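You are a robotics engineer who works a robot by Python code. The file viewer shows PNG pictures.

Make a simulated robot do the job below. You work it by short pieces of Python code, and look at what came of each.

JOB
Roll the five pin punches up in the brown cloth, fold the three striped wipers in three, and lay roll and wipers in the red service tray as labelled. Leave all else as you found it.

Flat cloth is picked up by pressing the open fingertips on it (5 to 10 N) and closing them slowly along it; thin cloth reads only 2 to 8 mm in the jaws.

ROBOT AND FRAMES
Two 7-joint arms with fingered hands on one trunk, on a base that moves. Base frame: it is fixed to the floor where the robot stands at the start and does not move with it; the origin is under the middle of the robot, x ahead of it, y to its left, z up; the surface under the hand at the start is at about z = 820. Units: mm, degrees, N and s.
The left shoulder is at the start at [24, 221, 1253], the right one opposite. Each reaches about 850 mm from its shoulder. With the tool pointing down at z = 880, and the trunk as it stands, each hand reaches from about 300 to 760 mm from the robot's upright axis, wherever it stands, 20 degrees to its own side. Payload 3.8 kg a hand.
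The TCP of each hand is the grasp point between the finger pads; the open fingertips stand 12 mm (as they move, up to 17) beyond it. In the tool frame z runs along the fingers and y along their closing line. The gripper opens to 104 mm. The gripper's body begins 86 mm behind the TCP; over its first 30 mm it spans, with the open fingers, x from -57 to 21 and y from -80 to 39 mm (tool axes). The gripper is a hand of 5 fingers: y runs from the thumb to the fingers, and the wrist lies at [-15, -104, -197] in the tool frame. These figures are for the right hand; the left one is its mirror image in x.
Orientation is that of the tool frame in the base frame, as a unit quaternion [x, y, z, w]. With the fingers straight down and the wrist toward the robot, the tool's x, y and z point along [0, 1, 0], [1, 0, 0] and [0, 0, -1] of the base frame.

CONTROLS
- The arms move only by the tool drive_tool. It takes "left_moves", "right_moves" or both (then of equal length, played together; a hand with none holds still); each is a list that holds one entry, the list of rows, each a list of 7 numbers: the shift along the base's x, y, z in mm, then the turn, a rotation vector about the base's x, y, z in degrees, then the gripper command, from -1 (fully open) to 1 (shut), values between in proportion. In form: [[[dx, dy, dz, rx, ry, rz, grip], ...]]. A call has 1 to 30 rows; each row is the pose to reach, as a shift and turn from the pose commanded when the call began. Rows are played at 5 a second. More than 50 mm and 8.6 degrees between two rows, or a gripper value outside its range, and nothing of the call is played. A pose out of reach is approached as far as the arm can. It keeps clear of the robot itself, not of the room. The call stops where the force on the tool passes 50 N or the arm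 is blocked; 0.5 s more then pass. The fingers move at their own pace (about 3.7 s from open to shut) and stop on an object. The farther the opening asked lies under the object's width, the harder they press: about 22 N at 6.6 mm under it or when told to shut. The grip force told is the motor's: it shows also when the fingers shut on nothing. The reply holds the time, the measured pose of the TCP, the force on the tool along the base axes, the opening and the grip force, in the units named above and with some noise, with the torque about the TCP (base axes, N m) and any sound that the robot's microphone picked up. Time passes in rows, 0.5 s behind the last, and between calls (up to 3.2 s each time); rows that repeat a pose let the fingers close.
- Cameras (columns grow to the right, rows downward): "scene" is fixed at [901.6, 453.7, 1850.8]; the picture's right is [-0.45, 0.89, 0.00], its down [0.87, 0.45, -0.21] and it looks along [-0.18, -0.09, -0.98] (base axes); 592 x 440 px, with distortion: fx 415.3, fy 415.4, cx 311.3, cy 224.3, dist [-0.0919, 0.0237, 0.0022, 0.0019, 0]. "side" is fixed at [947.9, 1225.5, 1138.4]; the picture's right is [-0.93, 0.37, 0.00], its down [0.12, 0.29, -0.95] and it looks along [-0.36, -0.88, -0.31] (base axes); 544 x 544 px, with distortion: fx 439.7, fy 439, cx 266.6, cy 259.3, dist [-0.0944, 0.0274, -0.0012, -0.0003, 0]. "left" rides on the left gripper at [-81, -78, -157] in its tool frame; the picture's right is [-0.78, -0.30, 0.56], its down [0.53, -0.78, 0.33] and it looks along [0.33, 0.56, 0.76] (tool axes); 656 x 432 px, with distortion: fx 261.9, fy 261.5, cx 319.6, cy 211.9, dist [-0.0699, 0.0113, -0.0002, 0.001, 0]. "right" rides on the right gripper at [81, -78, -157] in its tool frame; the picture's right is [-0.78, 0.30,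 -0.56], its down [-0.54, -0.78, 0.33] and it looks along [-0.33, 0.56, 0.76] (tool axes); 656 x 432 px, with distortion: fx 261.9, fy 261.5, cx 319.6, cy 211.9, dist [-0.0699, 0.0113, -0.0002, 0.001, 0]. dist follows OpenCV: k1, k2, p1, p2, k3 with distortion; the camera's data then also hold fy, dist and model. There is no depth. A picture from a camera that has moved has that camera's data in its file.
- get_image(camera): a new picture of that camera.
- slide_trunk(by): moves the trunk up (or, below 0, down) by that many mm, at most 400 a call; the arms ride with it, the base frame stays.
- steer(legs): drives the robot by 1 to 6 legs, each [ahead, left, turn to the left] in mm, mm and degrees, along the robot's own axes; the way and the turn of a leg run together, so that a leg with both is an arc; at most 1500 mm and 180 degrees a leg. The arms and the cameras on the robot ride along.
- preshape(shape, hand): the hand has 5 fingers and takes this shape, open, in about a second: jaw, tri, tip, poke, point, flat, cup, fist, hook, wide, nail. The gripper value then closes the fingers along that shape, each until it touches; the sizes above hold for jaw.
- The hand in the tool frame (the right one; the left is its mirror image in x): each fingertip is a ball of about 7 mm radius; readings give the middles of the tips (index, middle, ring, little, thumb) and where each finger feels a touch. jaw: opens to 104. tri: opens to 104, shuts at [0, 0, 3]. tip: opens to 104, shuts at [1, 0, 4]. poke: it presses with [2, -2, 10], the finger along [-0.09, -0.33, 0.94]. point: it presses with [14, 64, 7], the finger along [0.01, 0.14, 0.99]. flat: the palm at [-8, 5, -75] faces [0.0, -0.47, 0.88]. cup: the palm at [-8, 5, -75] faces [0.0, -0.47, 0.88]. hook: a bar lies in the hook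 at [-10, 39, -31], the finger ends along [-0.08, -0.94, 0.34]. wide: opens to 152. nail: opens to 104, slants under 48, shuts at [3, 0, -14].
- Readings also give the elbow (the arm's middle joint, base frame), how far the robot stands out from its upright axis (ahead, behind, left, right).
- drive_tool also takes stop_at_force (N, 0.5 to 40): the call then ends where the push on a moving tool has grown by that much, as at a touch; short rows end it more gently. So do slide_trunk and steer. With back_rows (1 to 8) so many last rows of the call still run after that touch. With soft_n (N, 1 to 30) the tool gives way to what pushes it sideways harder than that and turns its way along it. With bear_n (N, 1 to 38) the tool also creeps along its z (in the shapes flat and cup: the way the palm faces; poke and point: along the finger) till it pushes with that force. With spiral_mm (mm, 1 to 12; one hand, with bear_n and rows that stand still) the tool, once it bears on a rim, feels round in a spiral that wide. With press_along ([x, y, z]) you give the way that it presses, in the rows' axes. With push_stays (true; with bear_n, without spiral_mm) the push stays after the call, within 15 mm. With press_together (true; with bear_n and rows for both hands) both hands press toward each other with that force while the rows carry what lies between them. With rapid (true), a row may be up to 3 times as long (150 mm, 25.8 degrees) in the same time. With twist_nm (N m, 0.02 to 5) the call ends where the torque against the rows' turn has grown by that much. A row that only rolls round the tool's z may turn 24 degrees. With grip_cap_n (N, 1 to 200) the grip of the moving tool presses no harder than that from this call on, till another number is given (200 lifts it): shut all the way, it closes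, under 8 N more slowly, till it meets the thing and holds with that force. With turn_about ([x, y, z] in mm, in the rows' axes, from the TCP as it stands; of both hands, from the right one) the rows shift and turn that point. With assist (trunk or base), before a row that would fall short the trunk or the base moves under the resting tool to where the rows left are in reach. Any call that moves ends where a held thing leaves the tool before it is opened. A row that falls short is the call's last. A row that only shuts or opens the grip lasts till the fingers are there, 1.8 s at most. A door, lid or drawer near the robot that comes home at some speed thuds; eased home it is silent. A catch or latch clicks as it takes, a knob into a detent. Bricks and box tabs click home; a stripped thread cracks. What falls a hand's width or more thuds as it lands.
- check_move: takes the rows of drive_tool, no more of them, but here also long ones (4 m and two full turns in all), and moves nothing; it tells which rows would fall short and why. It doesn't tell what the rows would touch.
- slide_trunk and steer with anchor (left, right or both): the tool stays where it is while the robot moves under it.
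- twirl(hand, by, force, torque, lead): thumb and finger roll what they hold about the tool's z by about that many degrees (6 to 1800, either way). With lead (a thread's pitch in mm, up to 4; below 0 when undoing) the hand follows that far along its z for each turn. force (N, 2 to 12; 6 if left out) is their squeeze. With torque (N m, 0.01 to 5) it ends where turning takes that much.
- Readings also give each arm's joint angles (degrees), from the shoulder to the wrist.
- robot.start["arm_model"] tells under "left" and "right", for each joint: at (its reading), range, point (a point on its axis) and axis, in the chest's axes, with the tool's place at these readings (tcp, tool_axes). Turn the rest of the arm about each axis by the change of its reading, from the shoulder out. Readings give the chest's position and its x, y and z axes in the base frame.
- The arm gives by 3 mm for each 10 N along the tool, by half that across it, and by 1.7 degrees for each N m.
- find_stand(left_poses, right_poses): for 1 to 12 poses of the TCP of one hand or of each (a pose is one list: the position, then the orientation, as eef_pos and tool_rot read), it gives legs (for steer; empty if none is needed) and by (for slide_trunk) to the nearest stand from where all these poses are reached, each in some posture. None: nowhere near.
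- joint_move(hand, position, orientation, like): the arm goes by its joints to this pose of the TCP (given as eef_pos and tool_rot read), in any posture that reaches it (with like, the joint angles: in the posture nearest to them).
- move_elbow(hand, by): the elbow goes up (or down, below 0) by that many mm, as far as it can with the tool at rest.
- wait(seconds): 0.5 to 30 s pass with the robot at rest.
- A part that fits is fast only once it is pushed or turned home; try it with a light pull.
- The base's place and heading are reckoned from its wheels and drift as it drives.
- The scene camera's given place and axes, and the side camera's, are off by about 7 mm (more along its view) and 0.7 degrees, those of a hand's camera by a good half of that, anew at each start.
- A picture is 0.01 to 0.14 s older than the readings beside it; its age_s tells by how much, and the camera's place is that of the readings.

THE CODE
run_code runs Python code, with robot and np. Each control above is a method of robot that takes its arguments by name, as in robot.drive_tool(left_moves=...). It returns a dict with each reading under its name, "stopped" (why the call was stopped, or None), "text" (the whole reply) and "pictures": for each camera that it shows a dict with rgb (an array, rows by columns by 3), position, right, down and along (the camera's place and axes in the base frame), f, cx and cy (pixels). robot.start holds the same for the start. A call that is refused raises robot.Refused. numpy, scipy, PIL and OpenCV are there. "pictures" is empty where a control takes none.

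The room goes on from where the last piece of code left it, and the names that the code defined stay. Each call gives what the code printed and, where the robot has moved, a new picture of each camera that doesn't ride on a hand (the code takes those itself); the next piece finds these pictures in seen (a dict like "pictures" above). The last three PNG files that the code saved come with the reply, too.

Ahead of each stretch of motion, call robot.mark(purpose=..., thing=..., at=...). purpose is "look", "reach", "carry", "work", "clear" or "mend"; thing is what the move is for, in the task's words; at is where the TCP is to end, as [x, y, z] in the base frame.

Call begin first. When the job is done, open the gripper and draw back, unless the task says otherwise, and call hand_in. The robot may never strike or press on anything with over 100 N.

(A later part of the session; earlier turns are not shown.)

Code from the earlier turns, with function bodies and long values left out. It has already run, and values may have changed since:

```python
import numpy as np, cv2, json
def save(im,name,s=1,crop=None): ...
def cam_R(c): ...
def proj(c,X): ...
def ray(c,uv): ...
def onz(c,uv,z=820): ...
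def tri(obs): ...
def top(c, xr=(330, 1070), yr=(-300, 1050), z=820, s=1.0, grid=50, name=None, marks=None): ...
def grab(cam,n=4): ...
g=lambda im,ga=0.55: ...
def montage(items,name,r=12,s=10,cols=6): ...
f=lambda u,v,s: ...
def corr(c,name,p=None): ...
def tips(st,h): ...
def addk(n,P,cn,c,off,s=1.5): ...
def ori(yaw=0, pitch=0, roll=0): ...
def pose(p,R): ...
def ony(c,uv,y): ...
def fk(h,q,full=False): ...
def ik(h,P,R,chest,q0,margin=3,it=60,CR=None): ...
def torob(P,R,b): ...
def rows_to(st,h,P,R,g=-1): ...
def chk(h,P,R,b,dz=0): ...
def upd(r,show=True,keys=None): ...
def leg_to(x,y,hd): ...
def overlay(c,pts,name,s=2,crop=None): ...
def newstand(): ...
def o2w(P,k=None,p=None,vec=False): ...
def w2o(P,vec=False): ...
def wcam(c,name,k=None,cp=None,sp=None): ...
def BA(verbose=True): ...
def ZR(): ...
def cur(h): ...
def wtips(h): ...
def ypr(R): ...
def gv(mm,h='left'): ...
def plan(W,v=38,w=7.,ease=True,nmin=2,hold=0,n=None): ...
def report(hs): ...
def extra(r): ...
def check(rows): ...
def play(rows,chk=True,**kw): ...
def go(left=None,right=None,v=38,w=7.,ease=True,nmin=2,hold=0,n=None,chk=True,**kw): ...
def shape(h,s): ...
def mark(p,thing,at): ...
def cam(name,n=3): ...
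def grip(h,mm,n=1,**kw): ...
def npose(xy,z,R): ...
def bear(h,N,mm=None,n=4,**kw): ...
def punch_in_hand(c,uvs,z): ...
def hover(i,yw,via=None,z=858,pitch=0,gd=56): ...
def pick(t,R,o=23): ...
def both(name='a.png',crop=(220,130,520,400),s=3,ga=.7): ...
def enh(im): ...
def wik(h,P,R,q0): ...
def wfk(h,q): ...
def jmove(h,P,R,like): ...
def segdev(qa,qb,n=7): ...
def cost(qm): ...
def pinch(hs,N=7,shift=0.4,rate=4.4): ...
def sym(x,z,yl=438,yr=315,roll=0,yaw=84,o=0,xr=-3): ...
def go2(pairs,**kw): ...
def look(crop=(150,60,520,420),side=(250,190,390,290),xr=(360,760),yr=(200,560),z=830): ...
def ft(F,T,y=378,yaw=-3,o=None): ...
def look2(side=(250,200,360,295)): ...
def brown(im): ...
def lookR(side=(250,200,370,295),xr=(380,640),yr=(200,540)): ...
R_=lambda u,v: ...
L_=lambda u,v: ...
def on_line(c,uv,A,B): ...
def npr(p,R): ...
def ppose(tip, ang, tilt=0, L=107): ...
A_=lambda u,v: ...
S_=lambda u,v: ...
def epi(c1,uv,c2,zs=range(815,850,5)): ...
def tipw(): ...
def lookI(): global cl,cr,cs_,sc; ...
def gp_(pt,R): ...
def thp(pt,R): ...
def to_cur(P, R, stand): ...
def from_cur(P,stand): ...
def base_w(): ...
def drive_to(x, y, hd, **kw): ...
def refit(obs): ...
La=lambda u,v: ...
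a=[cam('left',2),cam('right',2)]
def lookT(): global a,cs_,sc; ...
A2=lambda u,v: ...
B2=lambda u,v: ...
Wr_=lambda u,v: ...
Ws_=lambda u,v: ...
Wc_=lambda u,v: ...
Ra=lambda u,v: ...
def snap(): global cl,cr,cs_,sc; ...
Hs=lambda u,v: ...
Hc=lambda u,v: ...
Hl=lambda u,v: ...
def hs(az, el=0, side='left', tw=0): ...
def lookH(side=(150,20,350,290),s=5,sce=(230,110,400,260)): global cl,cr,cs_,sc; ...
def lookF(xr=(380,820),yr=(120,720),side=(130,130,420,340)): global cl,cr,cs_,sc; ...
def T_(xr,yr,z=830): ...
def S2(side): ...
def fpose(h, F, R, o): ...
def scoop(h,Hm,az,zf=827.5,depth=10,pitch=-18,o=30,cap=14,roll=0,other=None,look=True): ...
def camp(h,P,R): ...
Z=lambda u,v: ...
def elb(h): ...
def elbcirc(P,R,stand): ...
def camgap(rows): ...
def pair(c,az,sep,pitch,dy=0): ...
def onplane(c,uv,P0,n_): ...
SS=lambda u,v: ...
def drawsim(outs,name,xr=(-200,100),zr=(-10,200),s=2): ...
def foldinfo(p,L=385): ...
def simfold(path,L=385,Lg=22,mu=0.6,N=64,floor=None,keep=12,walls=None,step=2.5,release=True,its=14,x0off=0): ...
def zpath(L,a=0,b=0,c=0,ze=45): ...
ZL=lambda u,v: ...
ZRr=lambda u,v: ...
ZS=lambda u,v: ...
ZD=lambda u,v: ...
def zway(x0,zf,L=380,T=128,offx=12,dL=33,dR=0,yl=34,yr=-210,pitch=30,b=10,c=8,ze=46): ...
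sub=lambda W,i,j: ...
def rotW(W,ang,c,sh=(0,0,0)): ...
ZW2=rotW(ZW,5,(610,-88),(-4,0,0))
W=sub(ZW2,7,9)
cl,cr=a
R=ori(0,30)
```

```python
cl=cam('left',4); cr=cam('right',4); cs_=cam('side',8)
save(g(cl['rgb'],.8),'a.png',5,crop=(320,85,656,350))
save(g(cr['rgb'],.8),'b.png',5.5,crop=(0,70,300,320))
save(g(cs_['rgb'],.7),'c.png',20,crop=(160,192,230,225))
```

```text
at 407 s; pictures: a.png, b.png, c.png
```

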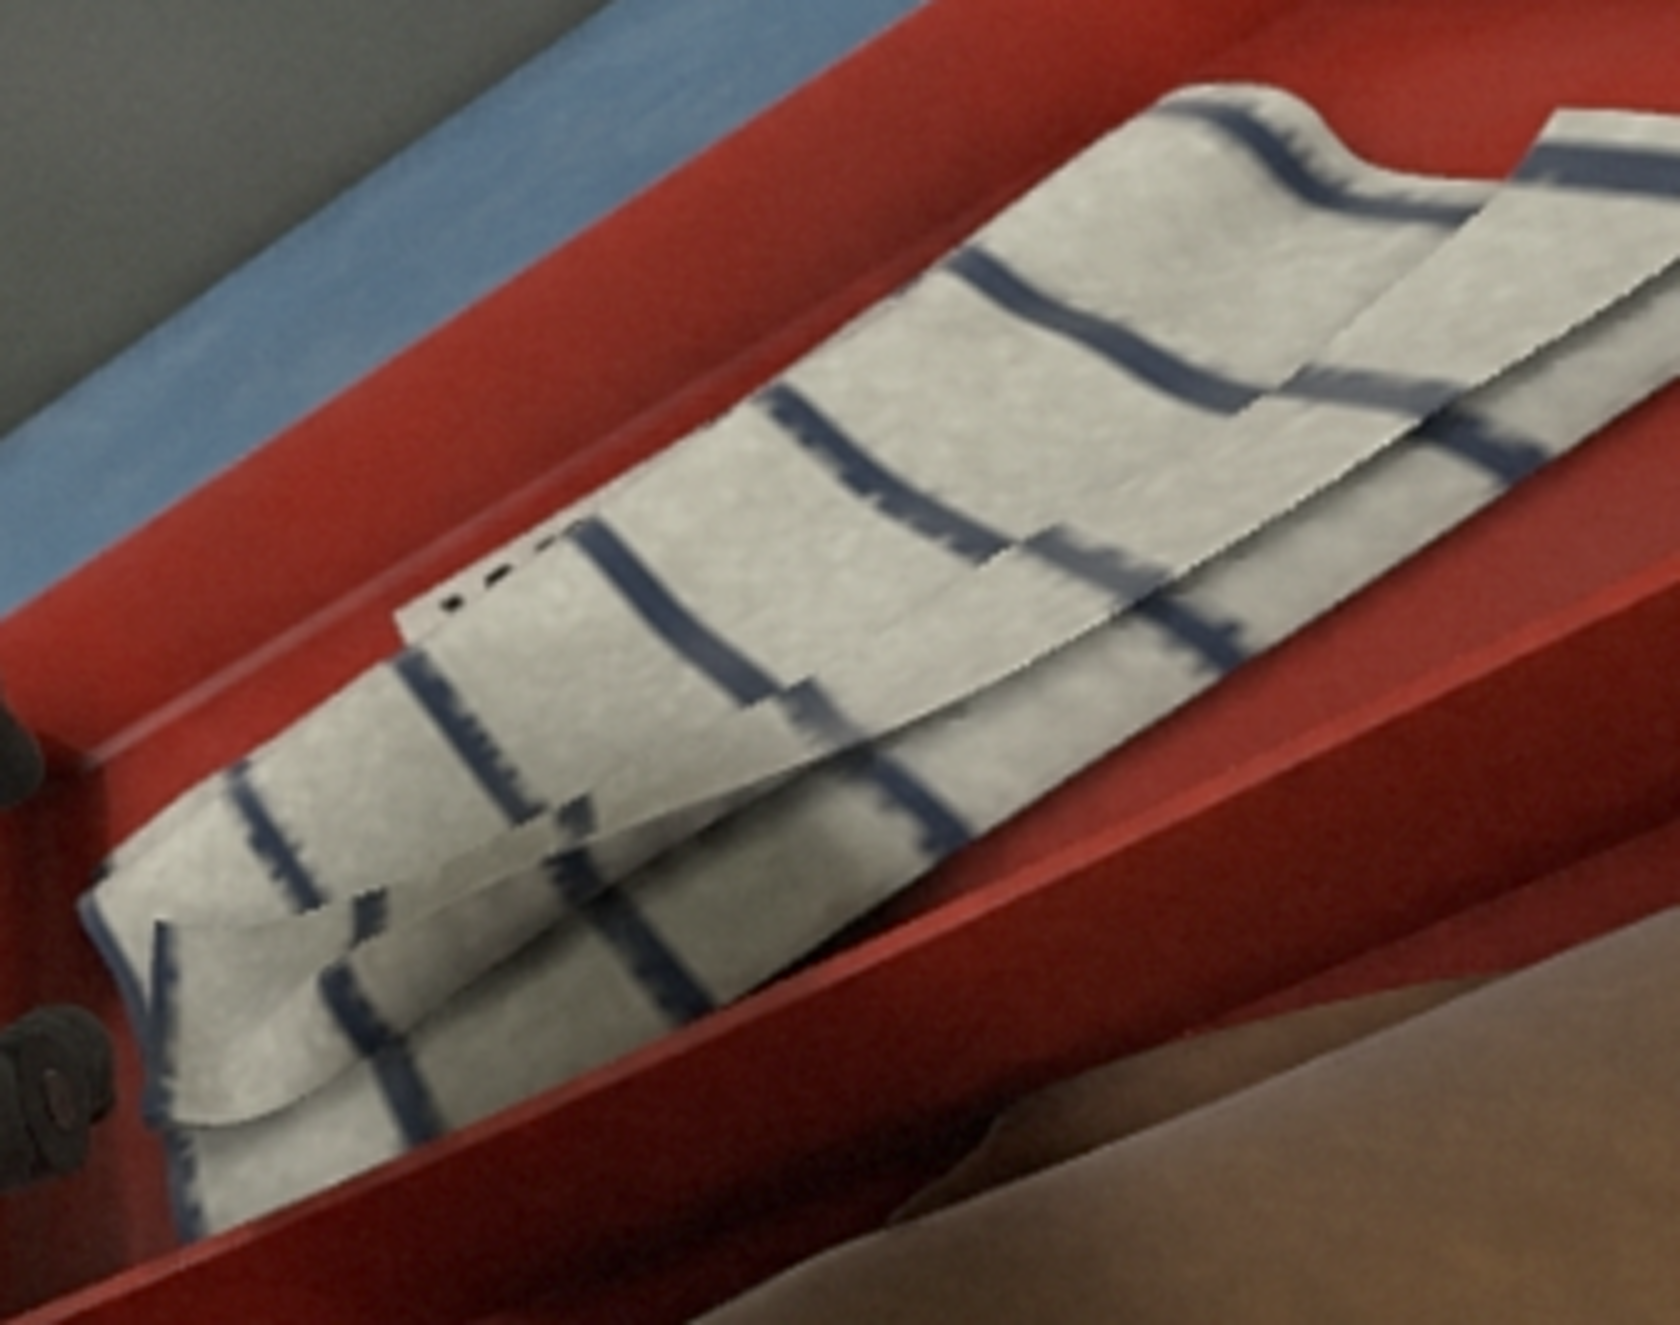

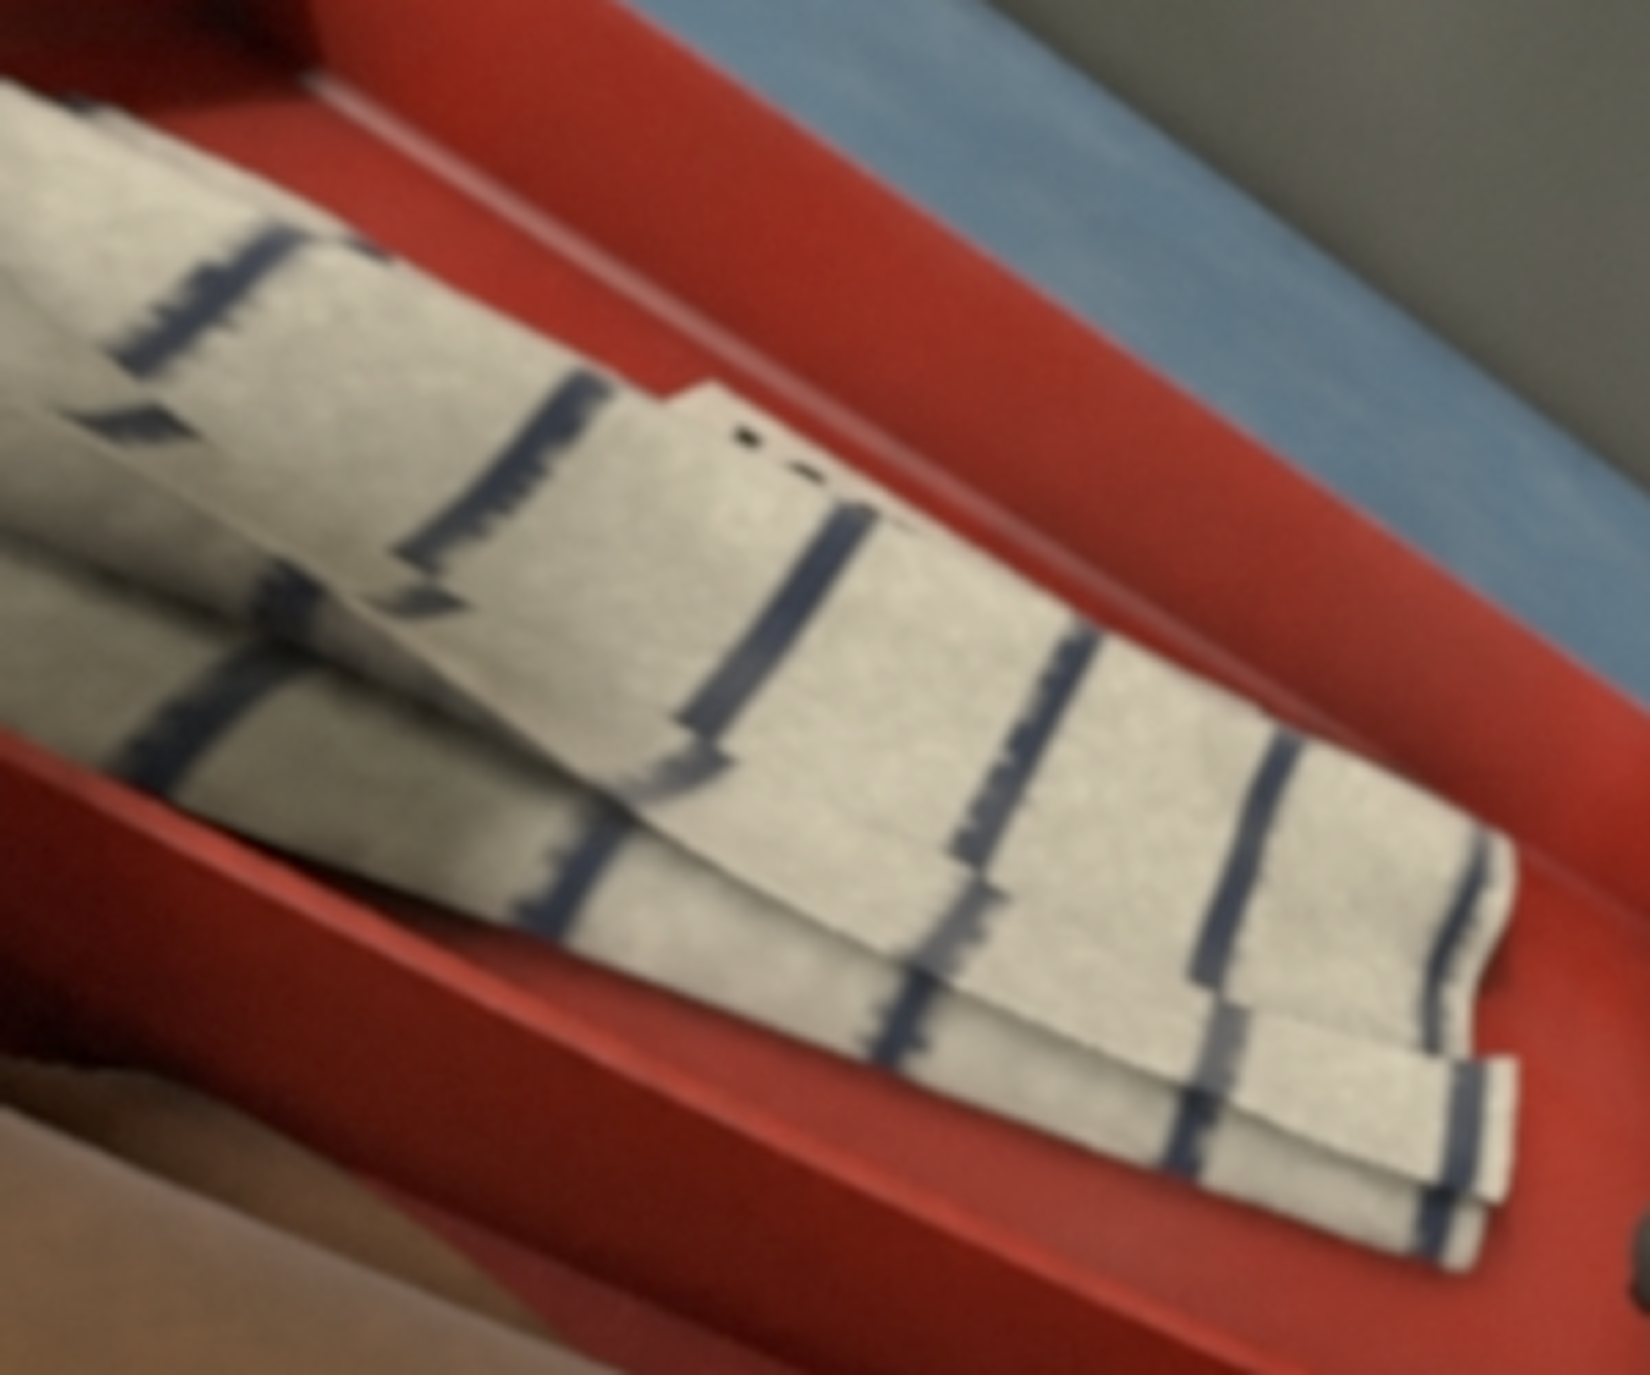

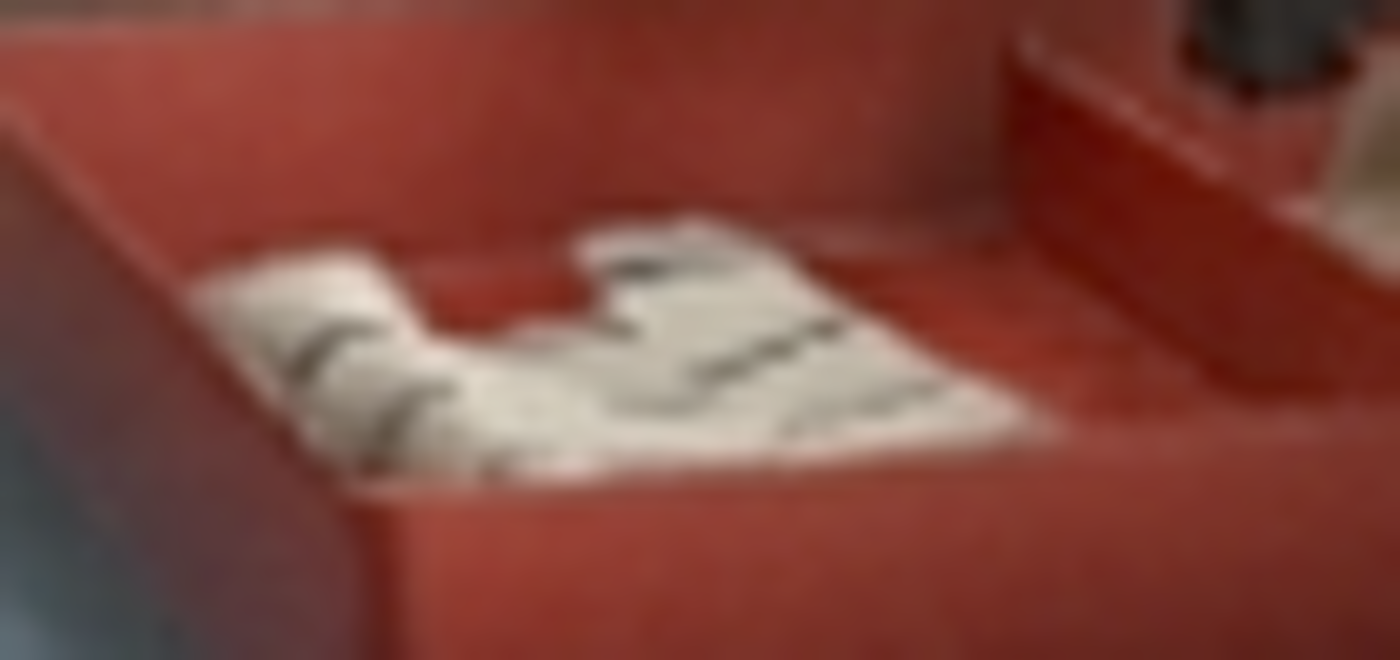

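```python
ZL=lambda u,v:(320+(u+.5)/5-.5,85+(v+.5)/5-.5); ZRr=lambda u,v:((u+.5)/5.5-.5,70+(v+.5)/5.5-.5)
for n_,l_,r_ in [('far s6',(370,893),(170,415)),('far s5',(577,802),(445,595)),('far s4',(795,688),(715,752)),('far s3',(1042,535),(990,888)),('far s2',(1292,380),(1232,1008)),('far s1',(1528,163),(1472,1062)),('cornerR',(1555,110),(1517,1057)),
 ('near s5',(562,858),(300,578)),('near s4',(855,747),(625,803)),('near s3',(1155,590),(925,975)),('near s2',(1450,402),(1208,1095)),
 ('low s5',(590,903),(280,640)),('f1 s4',(955,845),(535,935)),('f1 s3',(1228,665),(885,1068)),('f1 s2',(1530,472),(1183,1178)),
 ('p3 s4',(760,698),(695,728)),('p3 s3',(995,555),(965,862)),('p3 s2',(1248,402),(1205,985)),('f2 s4',(582,522),(860,505)),('f2 s3',(775,392),(1090,625)),('f2 s2',(958,258),(1290,735))]:
    X,e=tri([(cl,ZL(*l_)),(cr,ZRr(*r_))]); print(n_,X,e)
sc=cam('scene',8); save(g(sc['rgb'],.9),'c.png',12,crop=(115,100,235,185))
```

```text
far s6 [632.3   9.3 827.2] [array([-1. , -1.7]), array([-1.7,  1.9])]
far s5 [629.2 -32.1 826. ] [array([-1.4, -2.1]), array([-1.8,  2.2])]
far s4 [630.3 -73.2 824.1] [array([-1.6, -2.3]), array([-1.7,  2.3])]
far s3 [ 630.8 -117.6  826.7] [array([-1.9, -2.4]), array([-1.6,  2.4])]
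far s2 [ 635.  -161.   825.4] [array([-2.2, -2.4]), array([-1.4,  2.3])]
far s1 [ 639.4 -201.9  836.3] [array([-3. , -3.1]), array([-1.6,  2.8])]
cornerR [ 641.8 -208.5  840.4] [array([-3. , -3.1]), array([-1.6,  2.7])]
near s5 [608.1 -26.4 836.2] [array([-1.4, -2.2]), array([-2. ,  2.3])]
near s4 [605.5 -72.9 831.1] [array([-2.1, -2.8]), array([-2.2,  2.9])]
near s3 [ 603.2 -118.   832.2] [array([-2.2, -2.5]), array([-1.6,  2.5])]
near s2 [ 606.1 -161.4  834. ] [array([-2.8, -2.8]), array([-1.6,  2.7])]
low s5 [608.4 -25.8 824.2] [array([-1.5, -2.4]), array([-2.2,  2.5])]
f1 s4 [587.5 -75.5 822.3] [array([-1.8, -2.4]), array([-1.9,  2.5])]
f1 s3 [ 596.2 -120.3  819.6] [array([-2.2, -2.5]), array([-1.6,  2.5])]
f1 s2 [ 601.4 -165.6  820.5] [array([-3.1, -3. ]), array([-1.7,  2.9])]
p3 s4 [634.4 -68.  822.4] [array([-1.7, -2.3]), array([-1.8,  2.4])]
p3 s3 [ 636.2 -111.9  823.5] [array([-2.1, -2.7]), array([-1.8,  2.6])]
p3 s2 [ 637.2 -155.3  824.5] [array([-2.4, -2.8]), array([-1.6,  2.6])]
f2 s4 [683.7 -61.6 841. ] [array([-1.3, -1.8]), array([-1.3,  1.9])]
f2 s3 [ 684.4 -104.8  843.8] [array([-1.9, -2.6]), array([-1.8,  2.5])]
f2 s2 [ 691.2 -146.2  842.7] [array([-1.7, -2.2]), array([-1.4,  2.1])]
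at 407 s; pictures: c.png
```

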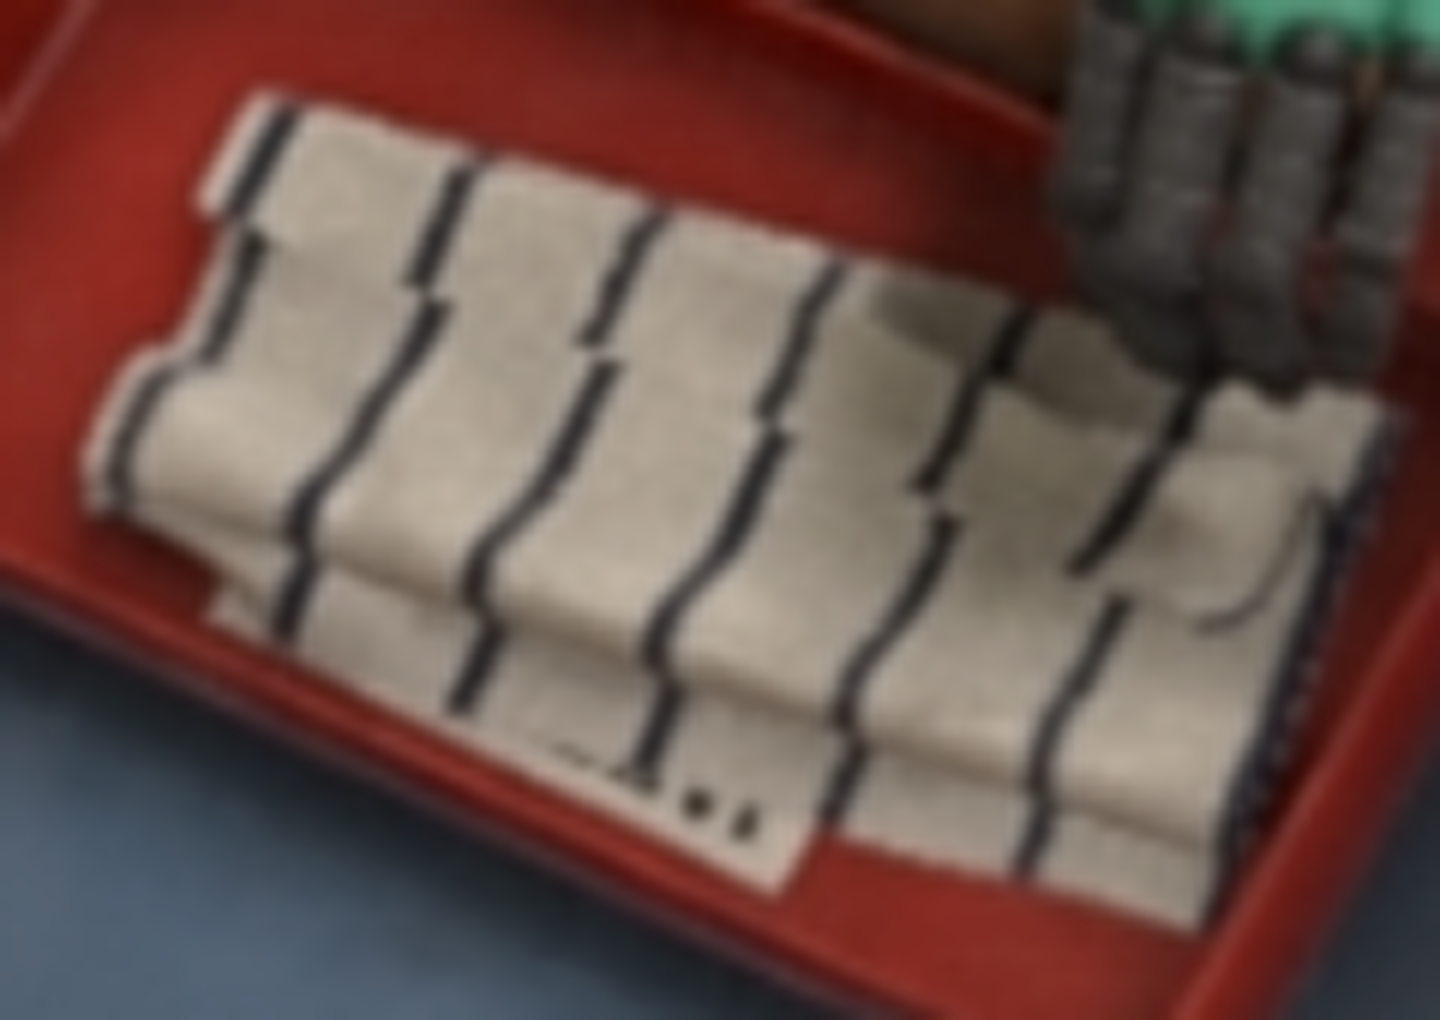

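```python
ZS=lambda u,v:(115+(u+.5)/12-.5,100+(v+.5)/12-.5)
print('cornerL',tri([(cl,ZL(158,921)),(sc,ZS(1200,632))]))
print('s6 far',tri([(cl,ZL(370,893)),(sc,ZS(1075,572)),(cr,ZRr(170,415))]))
print('s4 far',tri([(cl,ZL(795,688)),(sc,ZS(768,415)),(cr,ZRr(715,752))]))
print('s2 far',tri([(cl,ZL(1292,380)),(sc,ZS(420,285)),(cr,ZRr(1232,1008))]))
print('s1 far',tri([(cl,ZL(1528,163)),(sc,ZS(240,215)),(cr,ZRr(1472,1062))]))
print('cornerR',tri([(cl,ZL(1555,110)),(sc,ZS(198,208)),(cr,ZRr(1517,1057))]))
print('s7 near',tri([(cl,ZL(160,1115)),(sc,ZS(1318,492))]))
print('s1 near',tri([(sc,ZS(292,105)),(cr,ZRr(1462,1188))]))
print('s1 p3',tri([(cl,ZL(1400,207)),(sc,ZS(235,300)),(cr,ZRr(1435,1010))]))
for h in('left','right'): print(h,wtips(h)[[0,1,4]].ravel())
```

```text
cornerL (array([637.6,  47. , 840.6]), [array([ 0.7, -1.2]), array([ 0.6, -0. ])])
s6 far (array([633.6,   9.2, 826.5]), [array([-0.8, -2.2]), array([ 0.6, -0.1]), array([-0.1,  2.2])])
s4 far (array([630.7, -73.7, 824.2]), [array([-1.4, -2.8]), array([0.4, 0.1]), array([-0.9,  2.4])])
s2 far (array([ 637.6, -162.6,  823.6]), [array([-2.2, -3. ]), array([0.6, 0.2]), array([0.1, 2.5])])
s1 far (array([ 643.2, -204.5,  833.5]), [array([-3.6, -3.2]), array([0.4, 0.2]), array([-0.4,  3. ])])
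cornerR (array([ 646.7, -211.9,  836.9]), [array([-3.8, -3. ]), array([0.5, 0.2]), array([-0.1,  3.1])])
s7 near (array([596.2,  53. , 836.3]), [array([ 1.2, -2.1]), array([ 0.8, -0.1])])
s1 near (array([ 615.6, -206.9,  836.2]), [array([0.3, 0.2]), array([ 1., -0.])])
s1 p3 (array([ 659.7, -198.1,  826.2]), [array([-3.3, -3.7]), array([0.7, 0.3]), array([-0.2,  3.3])])
left [602.6  30.2 907.8 603.9  47.7 907.9 562.7  36.  886.8]
right [ 607.2 -206.9  913.5  608.1 -223.2  912.   567.8 -213.6  889.9]
at 407 s; pictures: none, as the robot has not moved
```

```python
R=ori(0,-15); o=40
Fp=lambda *F:(fpose('right',F,R,o),R,o)
mark('mend','white wiper hem',Fp(596,-212,853)[0])
rows=plan({'right':[Fp(660,-214,875),Fp(661,-214,833.5)]},v=16,w=6); print(check(rows),camgap(rows)[0].min())
play(rows)
cr=cam('right',2); t=wtips('right'); print(t[[0,1,4]])
overlay(dict(cr,rgb=g(cr['rgb'],.7)),{'i':t[0],'m':t[1],'t':t[4]},'a.png',5,crop=(150,150,420,350))
```

```text
every row is in reach 88.0
  > right joints allow a turn about the tool's z of: [50.0, 0.0]
right W [ 635.8 -214.   844.4] ypr [  0.1 -15.   -0.1] F [0.3, -0.5, 0.0] open 40.7 gf 0.1 q [73, 0, -81, 21, 81, -54, -17] elb [ 292. -123. 1156.]
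[[ 661.1 -207.6  833.2]
 [ 661.4 -225.5  834.2]
 [ 607.7 -213.7  848.2]]
at 410 s; pictures: scene, side, a.png
```

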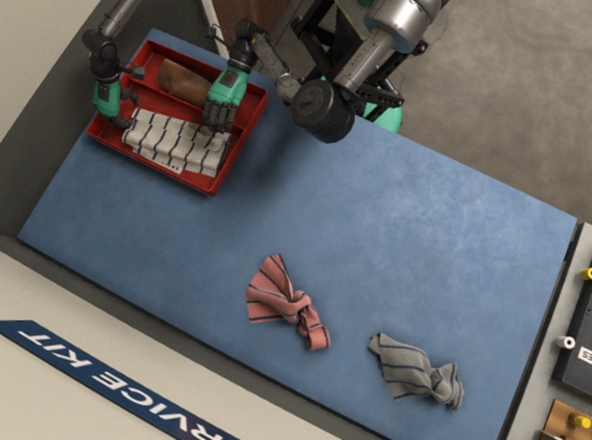

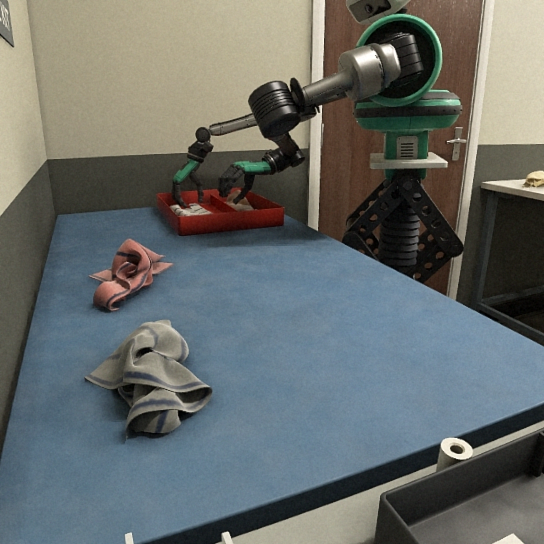

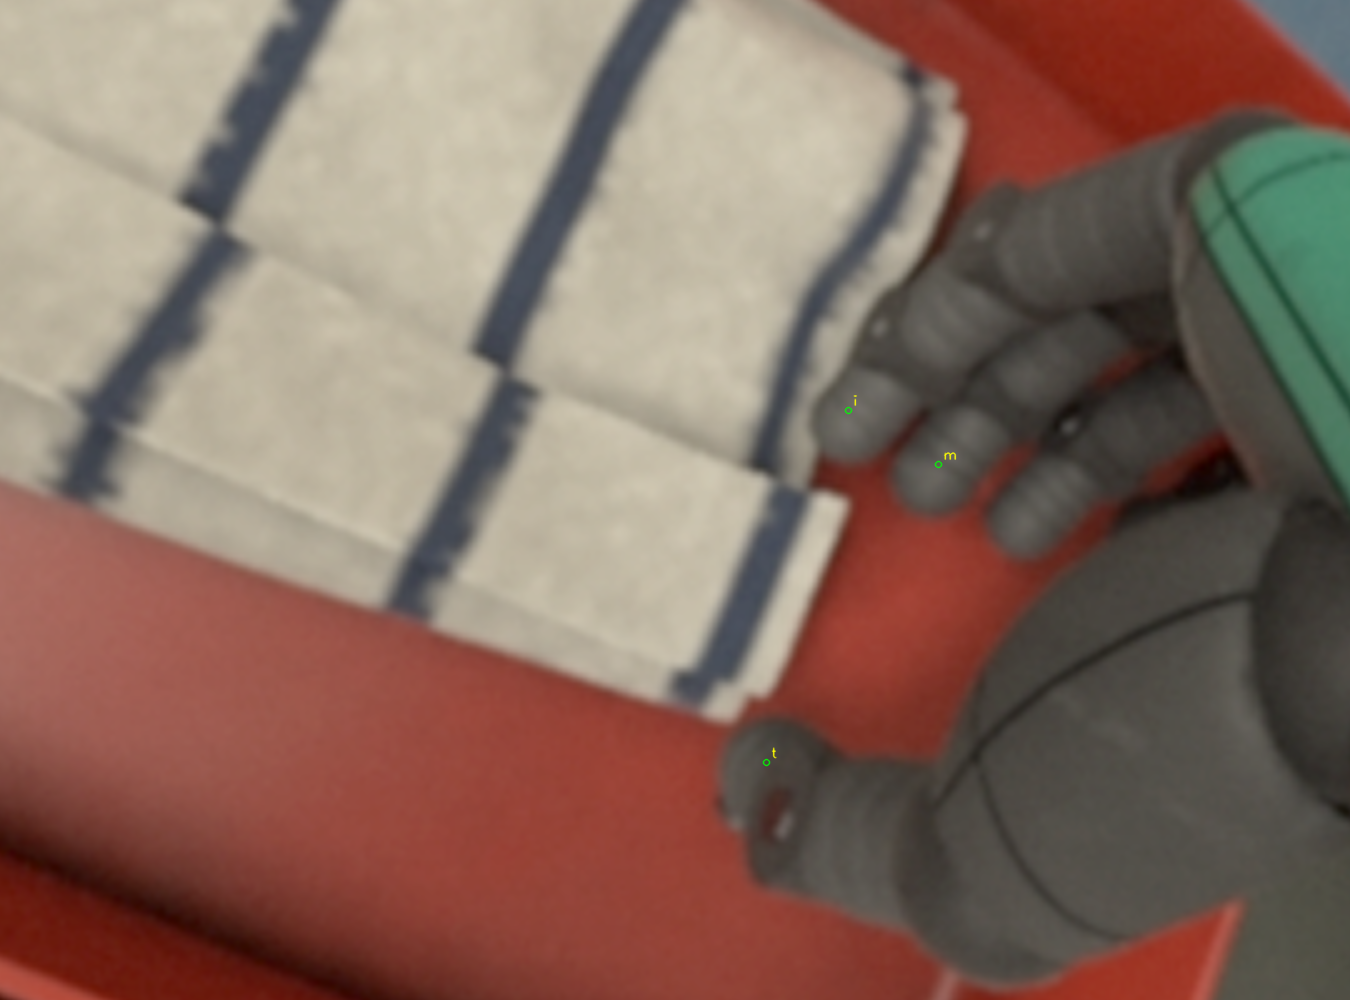

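```python
mark('mend','white wiper hem',Fp(600,-208,852)[0])
go(right=[Fp(644,-213,832.5),Fp(630,-210,838),Fp(617,-208,848)],v=6,ease=False)
cr=cam('right',1); cl=cam('left',1)
save(np.hstack([g(cl['rgb'],.7),g(cr['rgb'],.7)]),'a.png',1.45)
overlay(dict(cr,rgb=g(cr['rgb'],.7)),{},'b.png',4,crop=(50,100,420,350))
```

```text
> right joints allow a turn about the tool's z of: [80.0, -30.0]
right W [ 591.9 -207.5  859.8] ypr [ -0.1 -15.   -0.2] F [0.2, -0.6, -0.3] open 40.7 gf 0.1 q [74, 20, -87, 56, 76, -55, 2] elb [ 229. -203. 1158.]
at 412 s; pictures: scene, side, a.png, b.png
```

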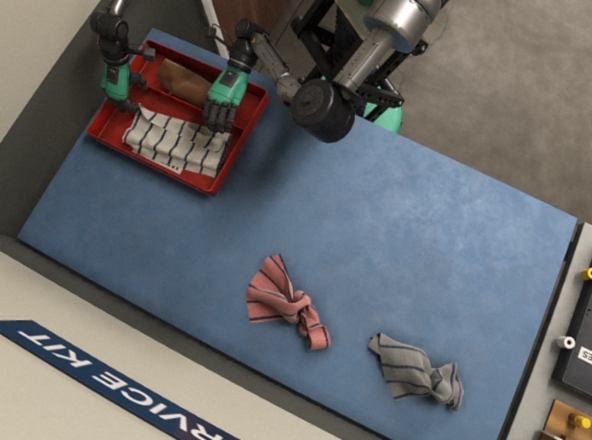

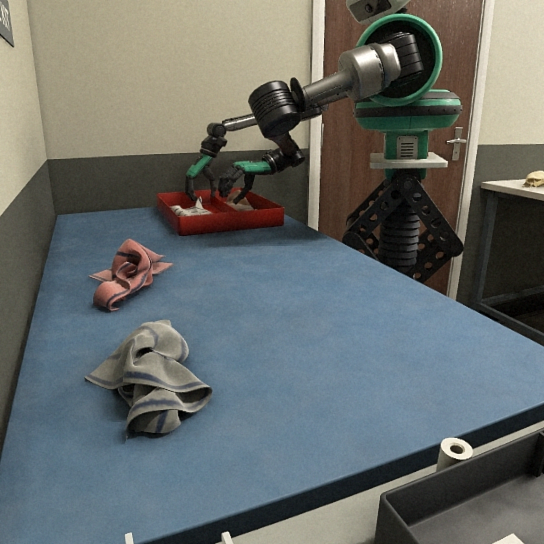

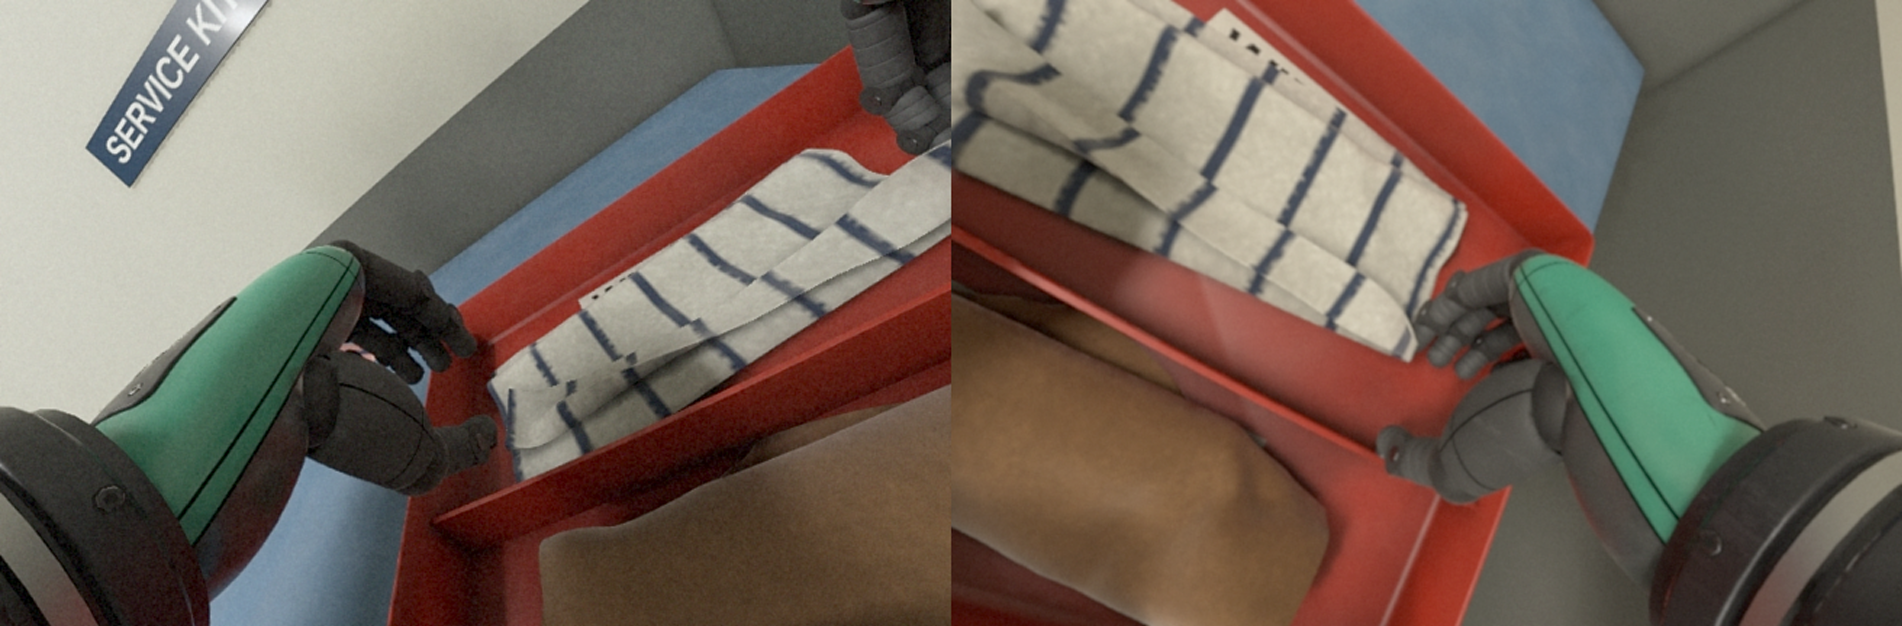

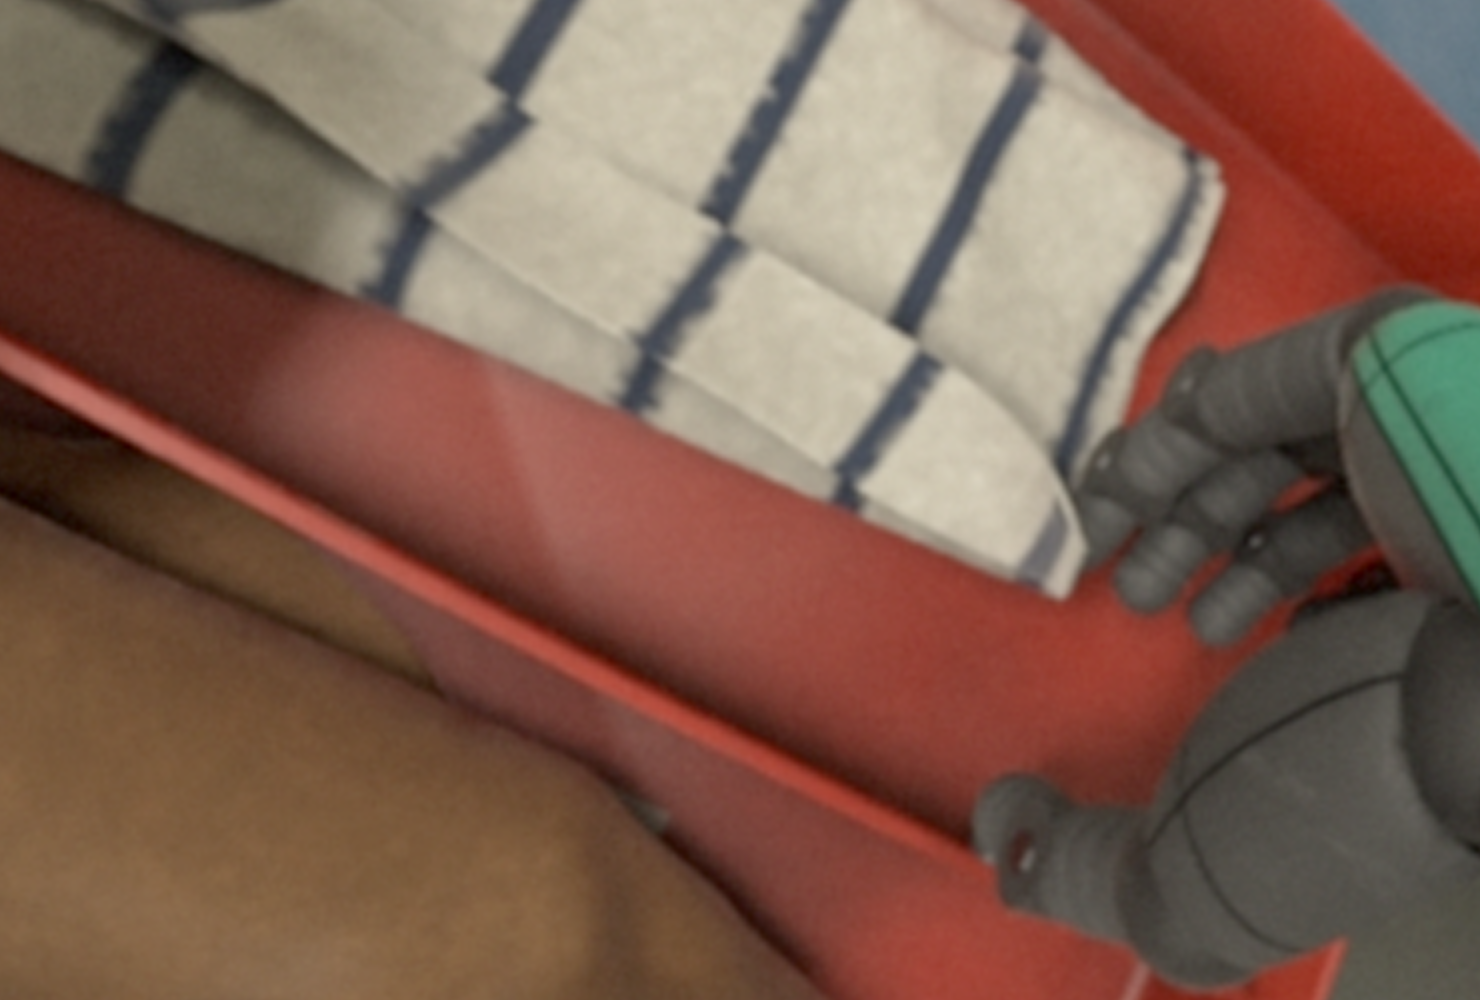

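```python
R=ori(0,-22); o=50
Wr=[Fp(610,-190,846),Fp(609,-130,845),Fp(611,-60,846)]
Wl=[([585,70,930],ori(0,25),None),([590,150,970],ori(5,15),None),([600,230,990],ori(10,5),None)]
rows=plan({'right':Wr,'left':Wl},v=20,w=4); print(check(rows),camgap(rows)[0])
mark('mend','white wiper hem',Wr[-1][0])
play(rows)
lookT()
```

```text
left hand would fall short: row 13 (row 13: joint 4 at its end (1 is at the shoulder); short by 8.0 mm and 1.0 degrees; the last pose is in reach with the trunk moved by 50.0 mm; with assist the robot looks for a place from which the rows are in reach) [149. 150. 154. 153. 152. 152. 152. 153. 155. 156. 158. 159. 160.]
Traceback (most recent call last):
  File "code166", line 6, in <module>
    play(rows)
    ~~~~^^^^^^
  File "code14", line 54, in play
    if 'every row is in reach' not in t: raise RuntimeError(t)
                                         ^^^^^^^^^^^^^^^^^^^^^
RuntimeError: left hand would fall short: row 13 (row 13: joint 4 at its end (1 is at the shoulder); short by 8.0 mm and 1.0 degrees; the last pose is in reach with the trunk moved by 50.0 mm; with assist the robot looks for a place from which the rows are in reach)
at 412 s; pictures: scene, side
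```

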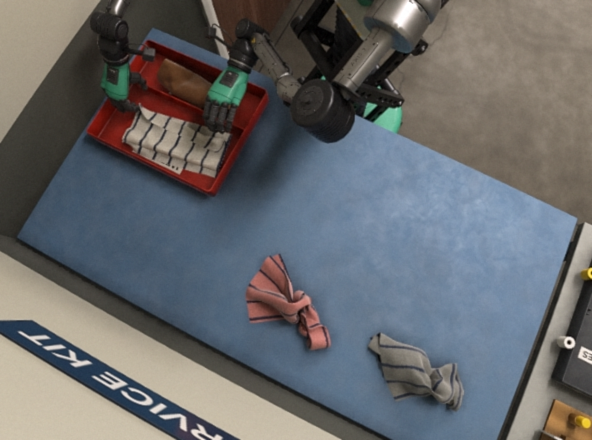

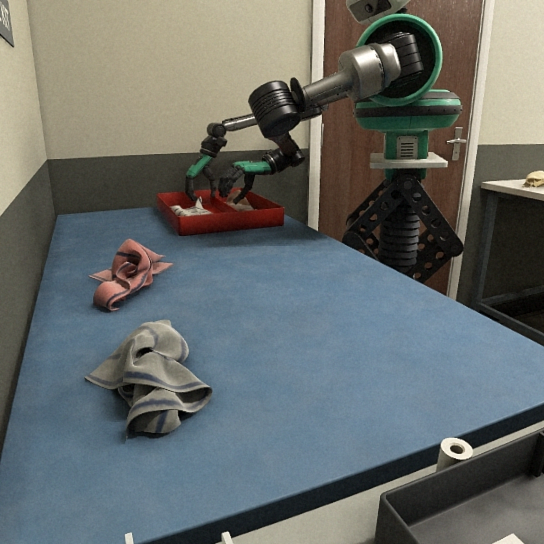

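```python
Wl=[([600,70,930],ori(0,25),None),([650,140,960],ori(0,15),None),([700,210,970],ori(0,5),None)]
rows=plan({'right':Wr,'left':Wl},v=20,w=4); print(check(rows),camgap(rows)[0])
mark('mend','white wiper hem',Wr[-1][0])
play(rows)
lookT()
```

```text
every row is in reach [148. 145. 144. 139. 134. 129. 127. 126. 128. 131. 135. 140. 142.]
  > left joints allow a turn about the tool's z of: [240.0, -90.0]
  > right joints allow a turn about the tool's z of: [80.0, -50.0]
right W [583.2 -60.3 860.8] ypr [ -0.  -21.7   0. ] F [0.1, -0.9, -0.1] open 49.0 gf 0.1 q [75, 12, -92, 68, 69, -64, 25] elb [ 259. -173. 1159.]
left W [700.5 210.5 970.4] ypr [-0.4  4.9 -0.2] F [-0.2, 0.0, 0.5] open 29.9 gf 0.1 q [84, 76, -98, 127, 35, -79, 96] elb [ 528.  550. 1232.]
at 415 s; pictures: scene, side, a.png, c.png, b.png
```

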